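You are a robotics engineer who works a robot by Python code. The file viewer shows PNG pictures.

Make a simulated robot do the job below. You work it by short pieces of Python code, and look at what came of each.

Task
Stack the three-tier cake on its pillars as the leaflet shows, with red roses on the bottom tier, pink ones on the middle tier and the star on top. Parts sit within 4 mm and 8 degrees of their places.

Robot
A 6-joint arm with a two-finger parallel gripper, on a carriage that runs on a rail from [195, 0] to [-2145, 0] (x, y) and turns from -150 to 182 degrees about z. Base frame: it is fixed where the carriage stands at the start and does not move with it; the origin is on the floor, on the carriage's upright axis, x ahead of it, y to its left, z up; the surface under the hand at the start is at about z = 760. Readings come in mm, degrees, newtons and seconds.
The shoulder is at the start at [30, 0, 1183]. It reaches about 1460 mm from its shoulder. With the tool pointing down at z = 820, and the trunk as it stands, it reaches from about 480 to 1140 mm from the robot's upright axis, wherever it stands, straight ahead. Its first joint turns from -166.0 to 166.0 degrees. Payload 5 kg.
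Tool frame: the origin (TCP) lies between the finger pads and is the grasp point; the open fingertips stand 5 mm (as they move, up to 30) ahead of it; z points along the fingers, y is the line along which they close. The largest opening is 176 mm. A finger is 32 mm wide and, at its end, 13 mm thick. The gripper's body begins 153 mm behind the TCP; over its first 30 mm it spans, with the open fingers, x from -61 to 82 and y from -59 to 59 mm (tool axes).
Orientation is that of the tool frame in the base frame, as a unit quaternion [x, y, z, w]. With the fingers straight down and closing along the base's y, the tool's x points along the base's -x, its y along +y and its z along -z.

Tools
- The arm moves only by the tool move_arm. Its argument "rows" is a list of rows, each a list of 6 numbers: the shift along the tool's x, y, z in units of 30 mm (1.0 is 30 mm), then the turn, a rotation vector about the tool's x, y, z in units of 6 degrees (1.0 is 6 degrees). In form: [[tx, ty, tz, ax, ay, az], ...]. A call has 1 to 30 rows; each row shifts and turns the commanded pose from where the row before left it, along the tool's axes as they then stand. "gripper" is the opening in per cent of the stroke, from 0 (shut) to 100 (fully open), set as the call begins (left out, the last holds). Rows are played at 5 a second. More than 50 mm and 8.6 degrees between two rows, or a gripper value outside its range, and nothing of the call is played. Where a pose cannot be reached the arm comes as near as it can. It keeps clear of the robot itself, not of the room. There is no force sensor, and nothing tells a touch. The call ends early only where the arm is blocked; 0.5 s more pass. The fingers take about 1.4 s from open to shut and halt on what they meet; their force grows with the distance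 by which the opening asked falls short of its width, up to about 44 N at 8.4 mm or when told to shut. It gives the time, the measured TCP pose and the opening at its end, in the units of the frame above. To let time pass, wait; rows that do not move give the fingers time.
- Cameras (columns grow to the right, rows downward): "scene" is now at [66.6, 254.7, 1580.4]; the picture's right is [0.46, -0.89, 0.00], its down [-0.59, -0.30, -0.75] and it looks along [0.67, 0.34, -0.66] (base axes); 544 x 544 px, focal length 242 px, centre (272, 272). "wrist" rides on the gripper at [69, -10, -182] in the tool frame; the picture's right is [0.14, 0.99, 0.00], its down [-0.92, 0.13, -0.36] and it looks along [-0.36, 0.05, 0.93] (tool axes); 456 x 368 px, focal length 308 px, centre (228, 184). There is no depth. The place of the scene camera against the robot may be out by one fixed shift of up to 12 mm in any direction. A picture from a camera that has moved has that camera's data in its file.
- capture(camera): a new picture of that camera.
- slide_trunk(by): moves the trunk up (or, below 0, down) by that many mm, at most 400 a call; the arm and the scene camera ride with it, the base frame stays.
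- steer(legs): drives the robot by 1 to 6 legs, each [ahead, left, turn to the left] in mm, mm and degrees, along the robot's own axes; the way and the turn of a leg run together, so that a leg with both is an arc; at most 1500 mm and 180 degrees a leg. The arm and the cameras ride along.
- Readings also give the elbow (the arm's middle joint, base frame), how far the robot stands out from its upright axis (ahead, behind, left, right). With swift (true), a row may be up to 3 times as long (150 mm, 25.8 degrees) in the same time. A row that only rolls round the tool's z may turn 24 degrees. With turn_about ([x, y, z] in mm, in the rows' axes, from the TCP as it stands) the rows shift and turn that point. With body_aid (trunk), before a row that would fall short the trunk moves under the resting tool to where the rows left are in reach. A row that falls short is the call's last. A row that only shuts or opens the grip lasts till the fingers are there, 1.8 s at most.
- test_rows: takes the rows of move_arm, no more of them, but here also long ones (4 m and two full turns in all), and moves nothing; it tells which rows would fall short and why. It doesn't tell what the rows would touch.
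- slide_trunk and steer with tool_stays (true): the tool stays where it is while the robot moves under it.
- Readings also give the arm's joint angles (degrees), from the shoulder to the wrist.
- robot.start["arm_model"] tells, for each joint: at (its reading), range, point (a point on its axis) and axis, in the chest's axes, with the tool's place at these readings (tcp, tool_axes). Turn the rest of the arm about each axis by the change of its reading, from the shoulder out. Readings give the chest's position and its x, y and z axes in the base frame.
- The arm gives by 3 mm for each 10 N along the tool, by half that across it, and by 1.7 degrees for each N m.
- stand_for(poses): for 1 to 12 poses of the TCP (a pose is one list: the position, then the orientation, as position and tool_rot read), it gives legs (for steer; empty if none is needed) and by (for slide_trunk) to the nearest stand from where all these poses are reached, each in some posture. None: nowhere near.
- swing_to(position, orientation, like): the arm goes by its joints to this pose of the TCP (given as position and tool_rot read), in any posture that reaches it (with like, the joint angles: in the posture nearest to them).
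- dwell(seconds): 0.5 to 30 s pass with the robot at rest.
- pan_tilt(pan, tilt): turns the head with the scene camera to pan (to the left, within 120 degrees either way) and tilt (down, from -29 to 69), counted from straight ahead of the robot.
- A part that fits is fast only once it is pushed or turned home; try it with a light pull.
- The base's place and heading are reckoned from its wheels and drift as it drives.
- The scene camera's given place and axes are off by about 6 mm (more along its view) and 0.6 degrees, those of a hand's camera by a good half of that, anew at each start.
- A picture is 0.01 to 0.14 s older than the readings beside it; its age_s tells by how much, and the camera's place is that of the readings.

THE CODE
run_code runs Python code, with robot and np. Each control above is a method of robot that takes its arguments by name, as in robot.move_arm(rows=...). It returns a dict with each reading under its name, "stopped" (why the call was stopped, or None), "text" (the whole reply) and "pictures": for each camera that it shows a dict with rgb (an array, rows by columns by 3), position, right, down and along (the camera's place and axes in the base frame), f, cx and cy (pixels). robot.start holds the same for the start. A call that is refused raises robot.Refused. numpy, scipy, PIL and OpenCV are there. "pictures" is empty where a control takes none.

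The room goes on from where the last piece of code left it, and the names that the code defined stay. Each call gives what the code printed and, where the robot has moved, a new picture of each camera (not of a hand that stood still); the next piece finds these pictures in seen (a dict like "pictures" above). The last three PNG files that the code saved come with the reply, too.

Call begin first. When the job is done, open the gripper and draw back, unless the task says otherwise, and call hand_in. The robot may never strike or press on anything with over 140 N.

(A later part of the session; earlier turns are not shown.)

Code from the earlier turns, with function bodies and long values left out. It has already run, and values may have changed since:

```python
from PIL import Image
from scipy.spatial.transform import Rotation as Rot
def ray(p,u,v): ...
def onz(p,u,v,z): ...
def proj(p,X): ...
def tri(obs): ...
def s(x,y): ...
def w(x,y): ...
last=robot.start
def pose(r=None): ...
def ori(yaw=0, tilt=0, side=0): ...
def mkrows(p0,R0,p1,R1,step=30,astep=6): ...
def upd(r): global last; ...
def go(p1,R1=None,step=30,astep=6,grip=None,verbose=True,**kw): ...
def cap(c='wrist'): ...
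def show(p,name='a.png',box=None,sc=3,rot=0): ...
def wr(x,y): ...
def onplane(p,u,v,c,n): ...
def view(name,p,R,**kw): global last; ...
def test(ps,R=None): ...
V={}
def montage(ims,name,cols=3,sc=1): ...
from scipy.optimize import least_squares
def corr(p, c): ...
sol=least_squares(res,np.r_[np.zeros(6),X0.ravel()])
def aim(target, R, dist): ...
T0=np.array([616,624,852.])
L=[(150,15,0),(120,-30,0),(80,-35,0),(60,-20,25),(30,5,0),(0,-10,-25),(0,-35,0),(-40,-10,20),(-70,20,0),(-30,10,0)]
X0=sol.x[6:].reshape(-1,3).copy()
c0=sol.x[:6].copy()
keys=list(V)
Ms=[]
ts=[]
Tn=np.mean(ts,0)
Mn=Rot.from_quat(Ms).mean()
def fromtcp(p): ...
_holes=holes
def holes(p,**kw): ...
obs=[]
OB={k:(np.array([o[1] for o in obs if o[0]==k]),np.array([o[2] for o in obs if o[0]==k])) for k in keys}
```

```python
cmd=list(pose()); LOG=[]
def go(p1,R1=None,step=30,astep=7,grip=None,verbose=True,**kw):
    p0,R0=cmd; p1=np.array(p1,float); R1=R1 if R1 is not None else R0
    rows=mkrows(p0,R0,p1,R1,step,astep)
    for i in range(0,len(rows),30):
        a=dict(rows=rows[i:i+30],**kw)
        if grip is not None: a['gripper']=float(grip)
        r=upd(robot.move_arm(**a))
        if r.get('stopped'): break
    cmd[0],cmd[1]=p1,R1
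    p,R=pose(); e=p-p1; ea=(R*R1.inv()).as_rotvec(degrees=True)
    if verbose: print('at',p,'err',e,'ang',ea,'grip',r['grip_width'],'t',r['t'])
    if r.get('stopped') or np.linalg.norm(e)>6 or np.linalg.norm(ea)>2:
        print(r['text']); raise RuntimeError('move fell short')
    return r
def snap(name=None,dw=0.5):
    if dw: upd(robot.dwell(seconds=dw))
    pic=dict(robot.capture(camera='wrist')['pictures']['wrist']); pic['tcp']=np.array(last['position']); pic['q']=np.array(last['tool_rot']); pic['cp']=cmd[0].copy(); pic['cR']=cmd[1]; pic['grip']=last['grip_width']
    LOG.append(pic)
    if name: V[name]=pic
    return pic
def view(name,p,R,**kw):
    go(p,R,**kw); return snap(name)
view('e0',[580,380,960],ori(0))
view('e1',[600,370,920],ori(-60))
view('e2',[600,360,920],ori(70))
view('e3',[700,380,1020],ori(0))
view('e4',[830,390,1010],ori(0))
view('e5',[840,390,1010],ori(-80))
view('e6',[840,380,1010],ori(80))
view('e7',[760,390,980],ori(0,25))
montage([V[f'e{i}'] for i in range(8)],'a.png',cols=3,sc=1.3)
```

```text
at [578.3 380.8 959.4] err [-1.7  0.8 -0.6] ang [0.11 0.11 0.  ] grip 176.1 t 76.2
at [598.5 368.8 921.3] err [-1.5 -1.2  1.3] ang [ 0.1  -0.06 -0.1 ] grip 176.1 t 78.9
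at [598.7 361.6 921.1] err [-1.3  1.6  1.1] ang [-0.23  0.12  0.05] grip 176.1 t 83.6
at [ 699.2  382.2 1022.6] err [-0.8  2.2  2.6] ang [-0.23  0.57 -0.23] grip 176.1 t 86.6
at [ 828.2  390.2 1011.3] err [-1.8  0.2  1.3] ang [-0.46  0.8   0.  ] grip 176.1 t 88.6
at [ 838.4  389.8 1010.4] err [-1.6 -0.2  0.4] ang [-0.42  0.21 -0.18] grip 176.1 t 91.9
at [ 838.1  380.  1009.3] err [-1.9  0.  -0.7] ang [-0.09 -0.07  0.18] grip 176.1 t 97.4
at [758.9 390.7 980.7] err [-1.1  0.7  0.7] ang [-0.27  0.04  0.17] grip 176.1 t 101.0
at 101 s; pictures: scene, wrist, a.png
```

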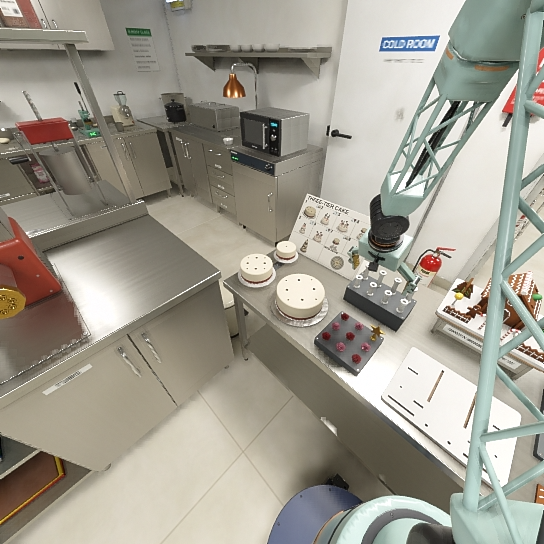

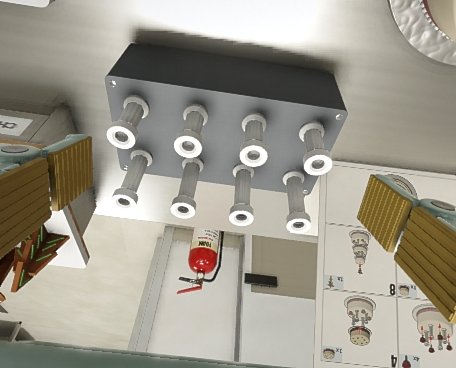

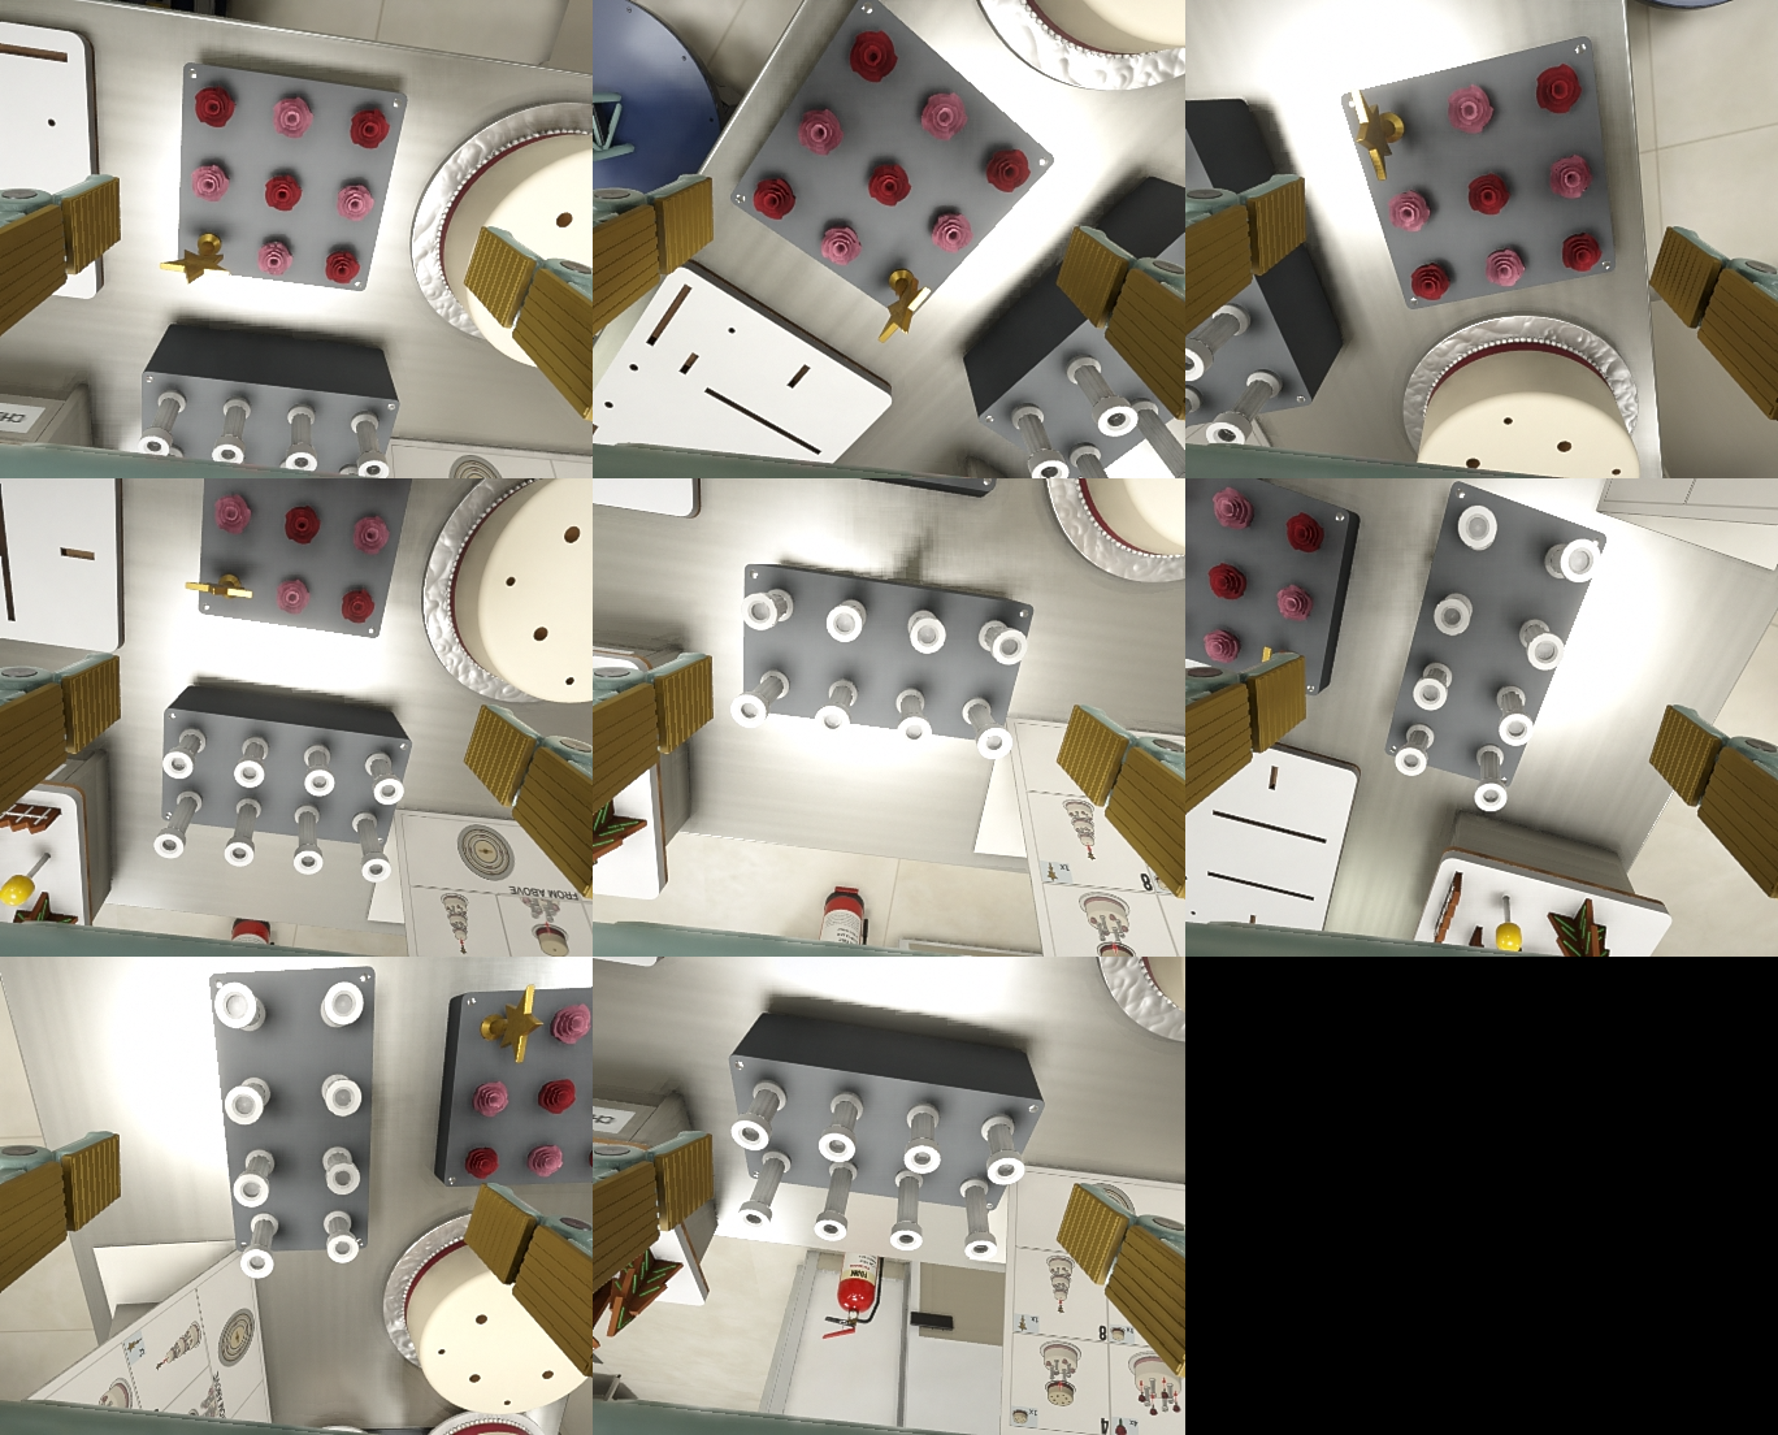

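```python
def readpose(p):
    # mean of the two noisy readings (tcp and picture) as a tool pose
    R1=Rot.from_quat(p['q']); Rc=Rot.from_matrix(np.stack([p['right'],p['down'],p['along']],1)); R2=Rc*Mn.inv()
    R=Rot.concatenate([R1,R2]).mean()
    return (p['tcp']+np.array(p['position'])-R.apply(Tn))/2,R
def cam_at(P,R,p=None,c=None):
    q=dict(p) if p else dict(f=307.6,cx=228.,cy=184.)
    q['position']=P+R.apply(Tn); q['right'],q['down'],q['along']=(R*Mn).as_matrix().T
    return corr(q,CC if c is None else c)
RP={k:readpose(V[k]) for k in keys}
def res(x):
    c=x[:6];X=x[6:].reshape(-1,3)
    return np.concatenate([(proj(cam_at(*RP[k],c=c),X[OB[k][0]])-OB[k][1]).ravel() for k in keys])
so=least_squares(res,np.r_[c0,X0.ravel()]);CC=so.x[:6];HB=so.x[6:].reshape(-1,3);print(CC,so.fun.std());print(HB,HB.mean(0))
def refit_cmd(n=40,apply=True):
    L=LOG[-n:]; RPs=[readpose(p) for p in L]; c=np.mean([p['cp'] for p in L],0)
    def f(x):
        G=Rot.from_rotvec(x[3:],degrees=True)
        return np.concatenate([np.r_[(G.apply(p['cp']-c)+c+x[:3]-rp[0])/0.5,((G*p['cR'])*rp[1].inv()).as_rotvec(degrees=True)/0.12] for p,rp in zip(L,RPs)])
    s_=least_squares(f,np.zeros(6));x=s_.x;print('G',x,'res',s_.fun.reshape(-1,6).std(0)*np.r_[[.5]*3,[.12]*3])
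    if apply:
        G=Rot.from_rotvec(x[3:],degrees=True)
        for p in LOG: p['cp']=G.apply(p['cp']-c)+c+x[:3]; p['cR']=G*p['cR']
        cmd[0]=G.apply(cmd[0]-c)+c+x[:3]; cmd[1]=G*cmd[1]
    return s_.fun.reshape(-1,6)*np.r_[[.5]*3,[.12]*3]
print(refit_cmd())
def CAM(p,mode='mix'):
    P,R=readpose(p)
    if 'cp' in p and mode!='read':
        if mode=='cmd': P,R=p['cp'],p['cR']
        else: P=(P+p['cp'])/2; R=Rot.concatenate([R,p['cR']]).mean()
    q=cam_at(P,R,p); q['P']=P;q['R']=R
    return q
def m(i,x,y): return (x/1.3-456*(i%3), y/1.3-368*(i//3))
pil={'s0':[(3,177,764),(4,760,611),(7,750,1132),(5,1411,761)],'s1':[(3,249,773),(4,844,623),(7,837,1144),(5,1430,694)],'s2':[(3,319,781),(4,928,634),(7,922,1157),(5,1450,616)],'s3':[(3,388,790),(4,1010,647),(7,1005,1169),(5,1477,527)],
'l0':[(3,169,845),(4,749,710),(7,753,1217),(5,1490,796)],'l1':[(3,239,853),(4,832,721),(7,830,1227),(5,1516,730)],'l2':[(3,308,860),(4,913,731),(7,906,1238),(5,1546,652)],'l3':[(3,376,868),(4,994,742),(7,981,1248),(5,1580,562)]}
PIL={}
for k,o in pil.items():
    X,e=tri([(CAM(V[f'e{i}']),*m(i,x,y)) for i,x,y in o]);PIL[k]=X;print(k,X,np.abs(e).max())
```

```text
[-1.18 -0.67  1.13 -0.   -0.25  0.3 ] 0.36718094219786834
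[[694.21 626.67 851.88]
 [654.77 665.02 851.72]
 [614.11 702.14 851.74]
 [575.72 662.68 851.68]
 [538.6  622.03 851.64]
 [578.07 583.67 851.6 ]
 [618.73 546.59 851.63]
 [657.09 586.05 851.72]] [616.41 624.36 851.7 ]
G [-1.61  0.54  0.47 -0.21  0.14 -0.03] res [0.33 0.79 0.53 0.11 0.12 0.11]
[[-0.31 -0.64  0.87  0.05  0.01  0.06]
 [ 0.4   1.37 -0.29 -0.24  0.05 -0.06]
 [-0.5  -0.95 -0.01  0.02  0.06  0.19]
 [-0.36 -0.75 -0.94  0.04 -0.13 -0.14]
 [ 0.19  0.38  0.02  0.01 -0.18 -0.08]
 [ 0.35  1.03 -0.4   0.07 -0.06  0.04]
 [ 0.28 -0.25  0.57 -0.12  0.23 -0.01]
 [-0.04 -0.19  0.18  0.16 -0.03 -0.16]]
s0 [804.7  288.44 892.5 ] 1.0
s1 [804.93 350.68 892.81] 0.8
s2 [803.99 412.79 894.95] 1.0
s3 [805.35 474.71 894.34] 1.0
l0 [874.53 288.3  913.04] 1.1
l1 [875.15 350.12 912.97] 0.9
l2 [875.21 412.27 913.3 ] 0.6
l3 [875.15 474.32 914.2 ] 0.3
at 101 s; pictures: none, as the robot has not moved
```

```python
go([640,450,1020],ori(0))
def grip(g,n=1):
    r=upd(robot.move_arm(rows=[[0]*6]*n,gripper=float(g))); return r['grip_width']
G={}
for g in [100,85,60,30,15,0]:
    print(g,grip(g)); G[g]=snap(); print(G[g]['grip'])
montage(list(G.values()),'a.png',cols=3,sc=1.4)
sc=cap('scene'); u,v=proj(sc,cmd[0]); show(sc,'b.png',box=(int(u-70),int(v-100),int(u+70),int(v+40)),sc=6)
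```

```text
at [ 640.1  449.9 1020.7] err [ 0.1 -0.1  0.7] ang [-0.11 -0.23  0.  ] grip 176.1 t 103.4
100 176.1
176.1
85 150.3
150.3
60 105.4
105.4
30 52.4
52.9
15 26.7
26.7
0 0.0
0.0
at 111 s; pictures: scene, wrist, a.png, b.png
```

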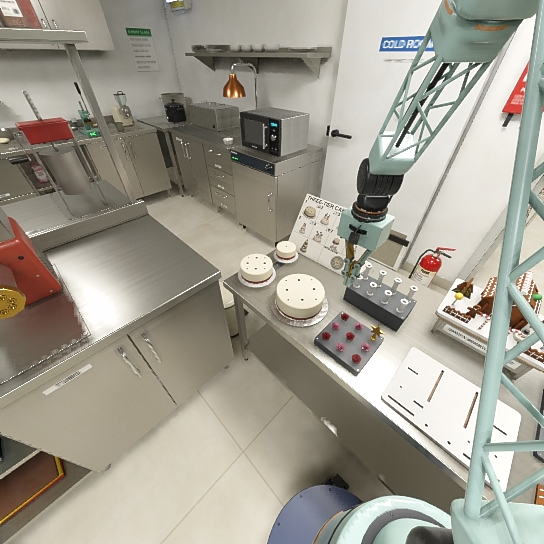

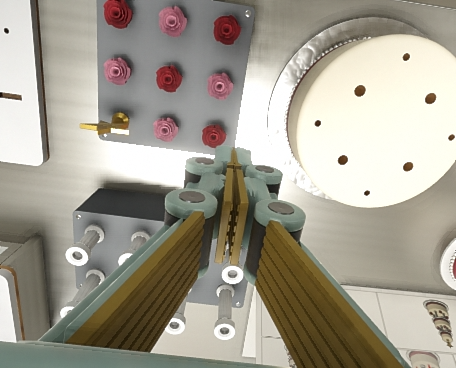

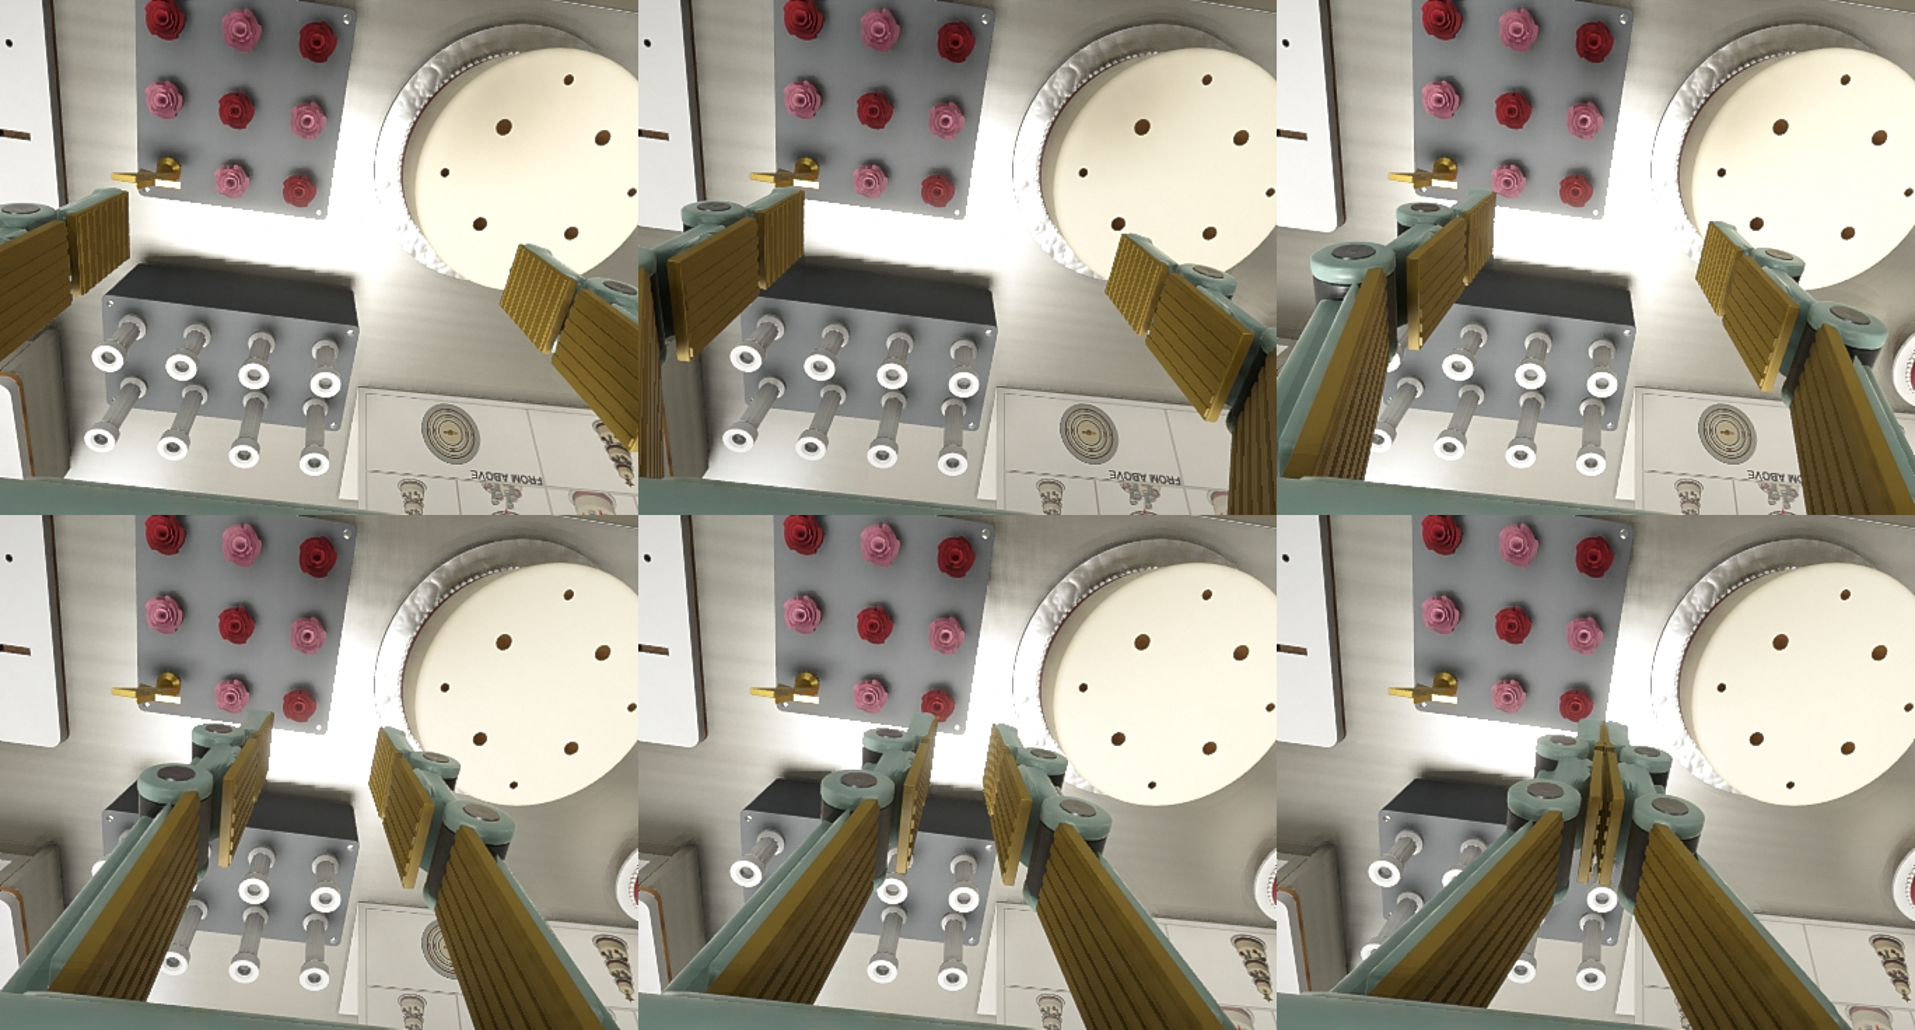

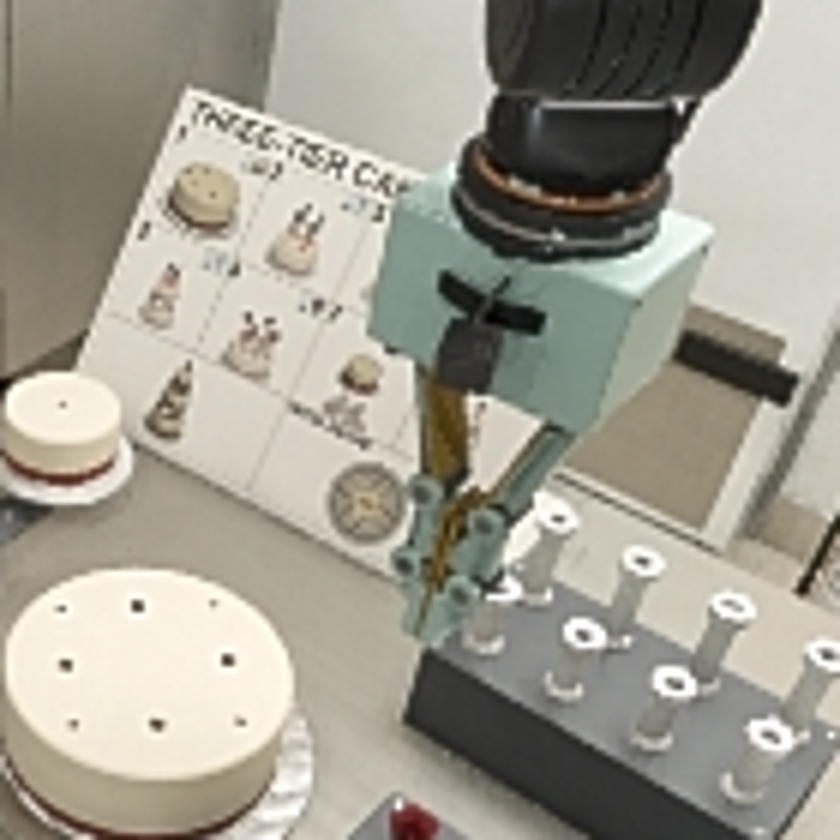

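```python
from PIL import ImageDraw
TOOL=cam_at(np.zeros(3),Rot.identity()); print(TOOL)
def zoom(p,box,sc=6,marks=(),lines=(),grid=10,gamma=1):
    a=p['rgb'] if isinstance(p,dict) else p
    if gamma!=1: a=(255*(a/255.)**gamma).astype(np.uint8)
    box=tuple(int(b) for b in box)
    im=Image.fromarray(a).crop(box); im=im.resize((im.width*sc,im.height*sc),Image.BICUBIC); d=ImageDraw.Draw(im)
    if grid:
        for x in range((box[0]//grid+1)*grid,box[2],grid): d.line([((x-box[0])*sc,0),((x-box[0])*sc,8)],fill=(0,0,255)); d.text(((x-box[0])*sc-8,10),str(x),fill=(0,0,255))
        for y in range((box[1]//grid+1)*grid,box[3],grid): d.line([(0,(y-box[1])*sc),(8,(y-box[1])*sc)],fill=(0,0,255)); d.text((10,(y-box[1])*sc-5),str(y),fill=(0,0,255))
    for mk in marks:
        x,y=(mk[0]-box[0])*sc,(mk[1]-box[1])*sc; d.line([(x-5,y),(x+5,y)],fill=(0,200,0)); d.line([(x,y-5),(x,y+5)],fill=(0,200,0))
    for ln in lines:
        d.line([((u-box[0])*sc,(v-box[1])*sc) for u,v in ln],fill=(0,160,255))
    return im
def hcat(ims,name,cols=None):
    cols=cols or len(ims); w_=max(i.width for i in ims);h=max(i.height for i in ims)
    M=Image.new('RGB',(w_*cols,h*((len(ims)+cols-1)//cols)))
    for k,i in enumerate(ims): M.paste(i,(k%cols*w_,k//cols*h))
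    M.save(name)
hcat([zoom(G[100],(30,120,130,230),7),zoom(G[100],(340,160,440,270),7),zoom(G[85],(50,120,150,230),7),zoom(G[85],(310,150,410,260),7)],'a.png',2)
hcat([zoom(G[60],(90,120,190,230),7),zoom(G[60],(270,140,370,250),7),zoom(G[30],(130,120,230,230),7),zoom(G[30],(230,130,330,240),7)],'b.png',2)
```

```text
{'f': 307.6, 'cx': 228.0, 'cy': 184.0, 'position': array([  68.77,  -11.1 , -181.71]), 'right': array([0.13, 0.99, 0.  ]), 'down': array([-0.92,  0.12, -0.36]), 'along': array([-0.36,  0.05,  0.93])}
at 111 s; pictures: a.png, b.png
```

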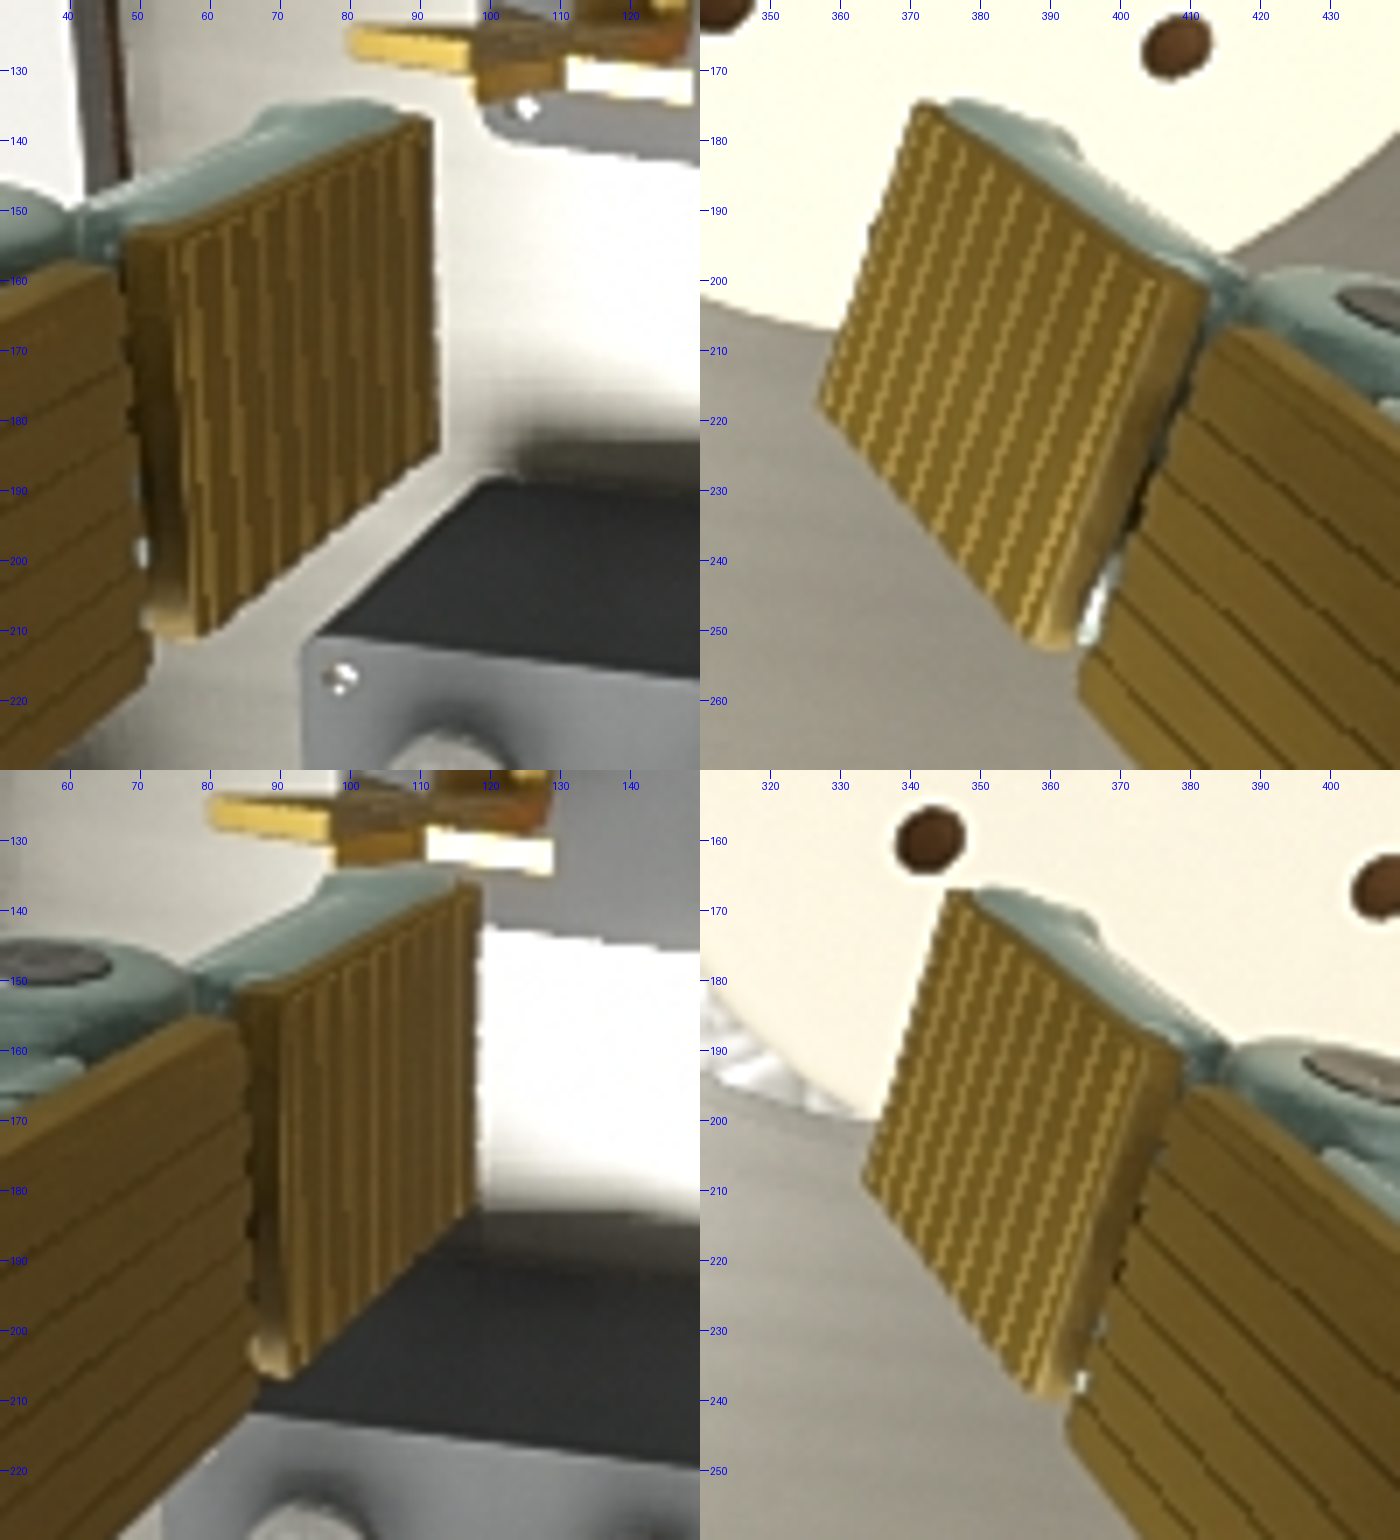

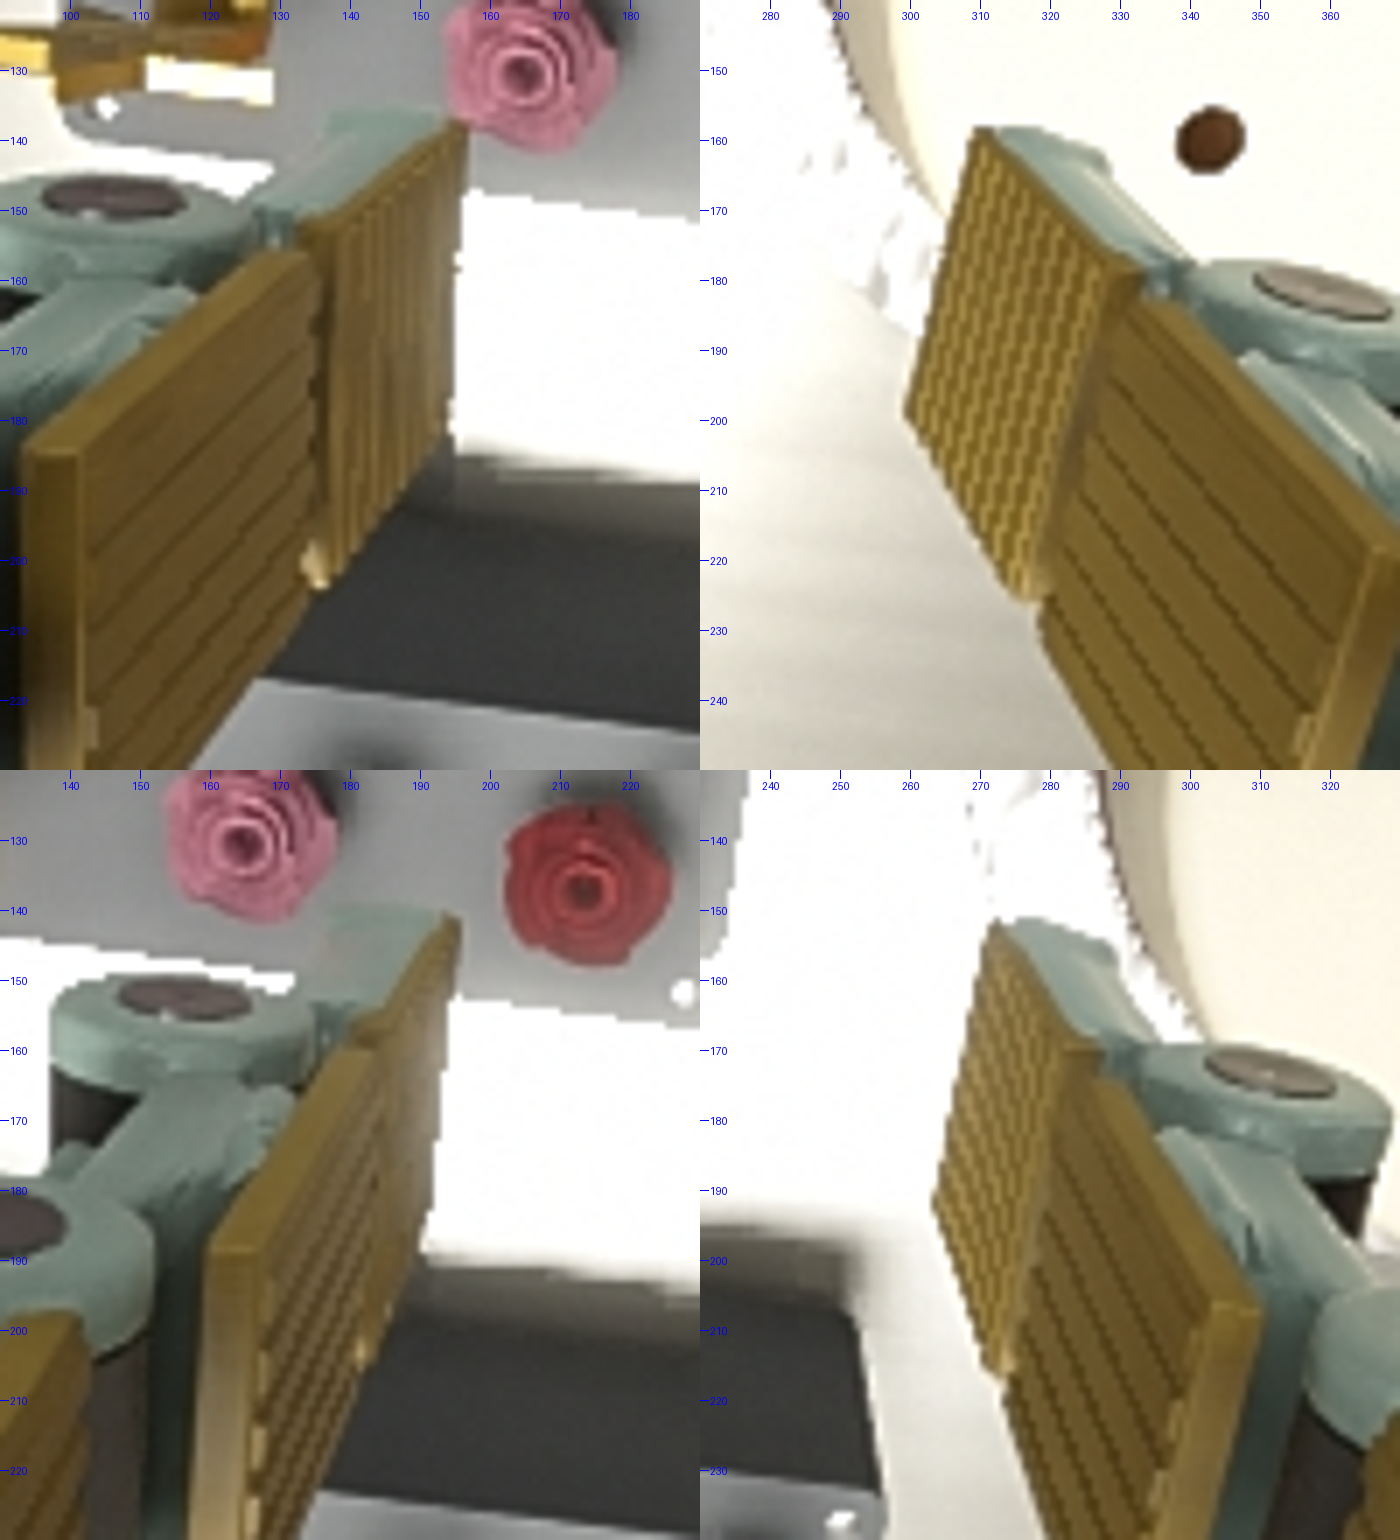

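```python
pads={176.1:[[(91.7,137),(93,184.5),(54.5,154),(58,211.5)],[(370.3,175),(356.5,217.8),(407,200.5),(387,252)]],
150.3:[[(118.7,136.5),(118.3,182.5),(90,152),(92,207)],[(345.3,167.3),(333,208.8),(373.5,189),(357.5,239.5)]],
105.4:[[(157,137.5),(154.7,182),(137,152),(137,204)],[(309.3,158.5),(299,198.8),(328,179),(314.5,225.5)]],
52.9:[[(196,141.5),(191,186),(184.5,157),(182.5,205)],[(271.5,152),(263,191.5),(282,170),(271.5,216.5)]]}
for wd,(Lp,Rp) in pads.items():
    print(wd)
    for a,b in zip(Lp,Rp):
        # symmetric pair: same x,z and y=+-w/2+y0
        def f(x): return np.r_[proj(TOOL,[x[0],x[2]-wd/2,x[1]])-a,proj(TOOL,[x[0],x[2]+wd/2,x[1]])-b]
        s_=least_squares(f,[0,0,0.]); print('   x,z,y0',s_.x,s_.fun)
```

```text
176.1
   x,z,y0 [16.1   3.96 -0.71] [-0.13  1.04  0.14 -1.08]
   x,z,y0 [-15.17   4.04  -0.73] [-0.07  0.59  0.07 -0.61]
   x,z,y0 [ 17.43 -38.78  -0.84] [-0.14  1.09  0.14 -1.15]
   x,z,y0 [-13.6  -38.82  -1.19] [-0.11  0.95  0.12 -1.  ]
150.3
   x,z,y0 [16.06 14.12 -0.54] [-0.09  0.72  0.1  -0.75]
   x,z,y0 [-15.6   14.35  -0.7 ] [ 0.   -0.01 -0.    0.01]
   x,z,y0 [ 17.6  -28.69  -1.  ] [-0.07  0.55  0.07 -0.57]
   x,z,y0 [-13.79 -28.85  -0.76] [-0.06  0.51  0.06 -0.53]
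105.4
   x,z,y0 [16.35 23.54 -0.36] [-0.08  0.59  0.08 -0.6 ]
   x,z,y0 [-15.71  24.4   -0.54] [ 0.06 -0.49 -0.06  0.5 ]
   x,z,y0 [ 18.14 -21.62  -1.44] [-0.17  1.3   0.17 -1.34]
   x,z,y0 [-13.17 -19.5   -1.16] [-0.01  0.12  0.01 -0.12]
52.9
   x,z,y0 [16.56 26.39 -0.39] [-0.04  0.33  0.04 -0.33]
   x,z,y0 [-15.5   27.09  -0.9 ] [ 0.21 -1.67 -0.21  1.69]
   x,z,y0 [ 19.97 -23.75  -1.88] [-0.03  0.27  0.04 -0.28]
   x,z,y0 [-10.9  -18.64  -1.25] [-0.05  0.39  0.05 -0.39]
at 111 s; pictures: none, as the robot has not moved
```

```python
def tipz(w): return -55.5+np.sqrt(85**2-(w/2-28)**2)
grip(100)
view('f0',[590,860,990],ori(0))
view('f1',[600,840,950],ori(70))
view('f2',[620,850,960],ori(150))
view('f3',[780,870,950],ori(0))
view('f4',[800,850,950],ori(80))
view('f5',[800,860,960],ori(160))
view('f6',[740,770,930],ori(60,35))
view('f7',[700,740,910],ori(60,50))
montage([V[f'f{i}'] for i in range(8)],'a.png',cols=3,sc=1.3)
refit_cmd(apply=False);
```

```text
at [589.2 861.1 990.5] err [-0.8  1.1  0.5] ang [-0.69  0.    0.  ] grip 175.8 t 116.2
at [598.4 838.8 950.4] err [-1.6 -1.2  0.4] ang [0.09 0.07 0.21] grip 175.8 t 119.3
at [619.2 851.  960.8] err [-0.8  1.   0.8] ang [-0.19  0.17  0.34] grip 175.8 t 122.6
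at [778.3 871.4 949.8] err [-1.7  1.4 -0.2] ang [ 0.    0.34 -0.11] grip 175.8 t 127.9
at [800.3 851.2 950.9] err [0.3 1.2 0.9] ang [0.   0.   0.18] grip 175.8 t 131.2
at [799.6 859.4 959.7] err [-0.4 -0.6 -0.3] ang [-0.11  0.02  0.19] grip 175.8 t 134.5
at [740.2 769.1 929.9] err [ 0.2 -0.9 -0.1] ang [ 0.13 -0.16  0.15] grip 175.8 t 138.9
at [707.6 746.1 912.8] err [7.6 6.1 2.8] ang [-1.74  2.85 -0.21] grip 175.8 t 140.7
t: 140.7
position: [707.6, 746.1, 912.8]
tool_rot: [-0.452, 0.798, 0.21, 0.34]
grip_width: 175.8
joint angles: [-9.9, 48.2, 0.0, 117.5, 164.4, 33.4, -172.7]
elbow: [489.8, 411.4, 1583.8]
out of reach, approached as far as the arm can: row 3 (row 3: joint 4, 6 at its end (1 is at the shoulder); short by 11.0 mm and 3.0 degrees)
joints allow a turn about the tool's z of: [340.0, 0.0]
trunk travel left (down, up): [-152.0, 198.0]
robot x, y, heading: [131.4, -0.8, 39.9]
stands out: [969.0, 2012.0, 1705.0, 292.0]
chest position: [130.4, -0.1, 1185.6]
chest axes: [[0.7689, 0.6394, -0.0001], [-0.6394, 0.7689, 0.0], [0.0001, 0.0001, 1.0]]
head pan, tilt: [4.9, 42.0]
Traceback (most recent call last):
  File "code22", line 11, in <module>
    view('f7',[700,740,910],ori(60,50))
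    ~~~~^^^^^^^^^^^^^^^^^^^^^^^^^^^^^^^
  File "code17", line 24, in view
    go(p,R,**kw); return snap(name)
    ~~^^^^^^^^^^
  File "code17", line 15, in go
    print(r['text']); raise RuntimeError('move fell short')
                      ^^^^^^^^^^^^^^^^^^^^^^^^^^^^^^^^^^^^^
RuntimeError: move fell short
at 141 s; pictures: scene, wrist
```

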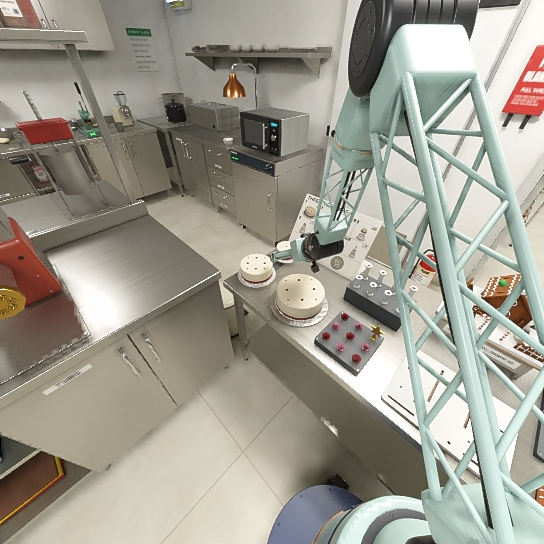

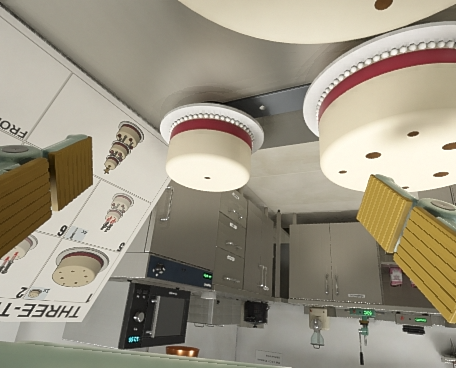

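```python
cmd=list(pose()); pic=snap('f7'); cmd=list(readpose(pic)); LOG=[]
del V['f7']['cp']
_go=go
def go(p1,R1=None,check=True,**kw):
    if check:
        R=R1 if R1 is not None else cmd[1]
        rows=mkrows(cmd[0],cmd[1],np.array(p1,float),R,kw.get('step',30),kw.get('astep',7))
        if len(rows)>30: rows=mkrows(cmd[0],cmd[1],np.array(p1,float),R,120,20)
        t=robot.test_rows(rows=rows)['text']
        if 'every row' not in t: raise RuntimeError(t)
    return _go(p1,R1,**kw)
go([740,770,940],ori(60,35)); print(last['joint angles'])
```

```text
at [738.4 768.7 939. ] err [-1.6 -1.3 -1. ] ang [-0.13 -0.06  0.35] grip 175.8 t 142.3
[-10.2, 46.0, 0.0, 105.3, 134.9, 8.2, -143.8]
at 142 s; pictures: scene, wrist
```

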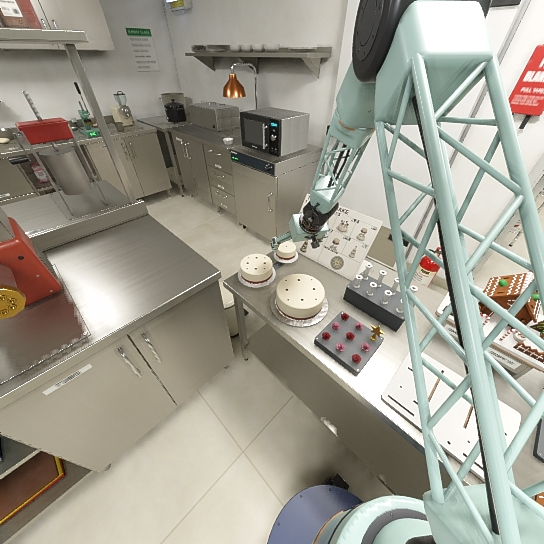

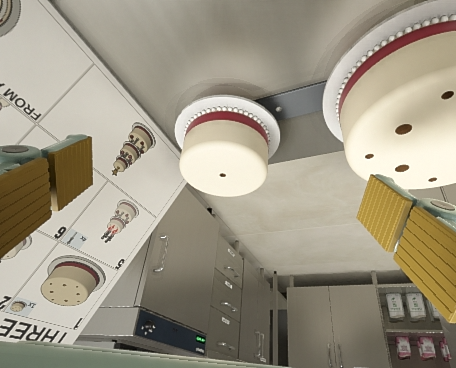

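```python
go([750,780,960],ori(75,25),astep=3); print(last['joint angles'])
go([750,780,980],ori(60,0),astep=5); print(last['joint angles']); snap()
montage([V[f'f{i}'] for i in range(8)],'a.png',cols=3,sc=1.3)
show(V['f7'],'b.png',box=(130,0,456,220),sc=5,rot=180)
```

```text
at [749.2 779.4 960.4] err [-0.8 -0.6  0.4] ang [-0.3  -0.    0.18] grip 175.8 t 144.4
[-8.4, 46.8, 0.0, 93.6, 33.3, 20.2, -56.4]
at [749.8 779.4 981.5] err [-0.2 -0.6  1.5] ang [ 0.11 -0.2   0.16] grip 175.8 t 146.1
[-12.2, 53.4, 0.0, 70.2, -0.2, 56.3, -8.2]
at 147 s; pictures: scene, wrist, a.png, b.png
```

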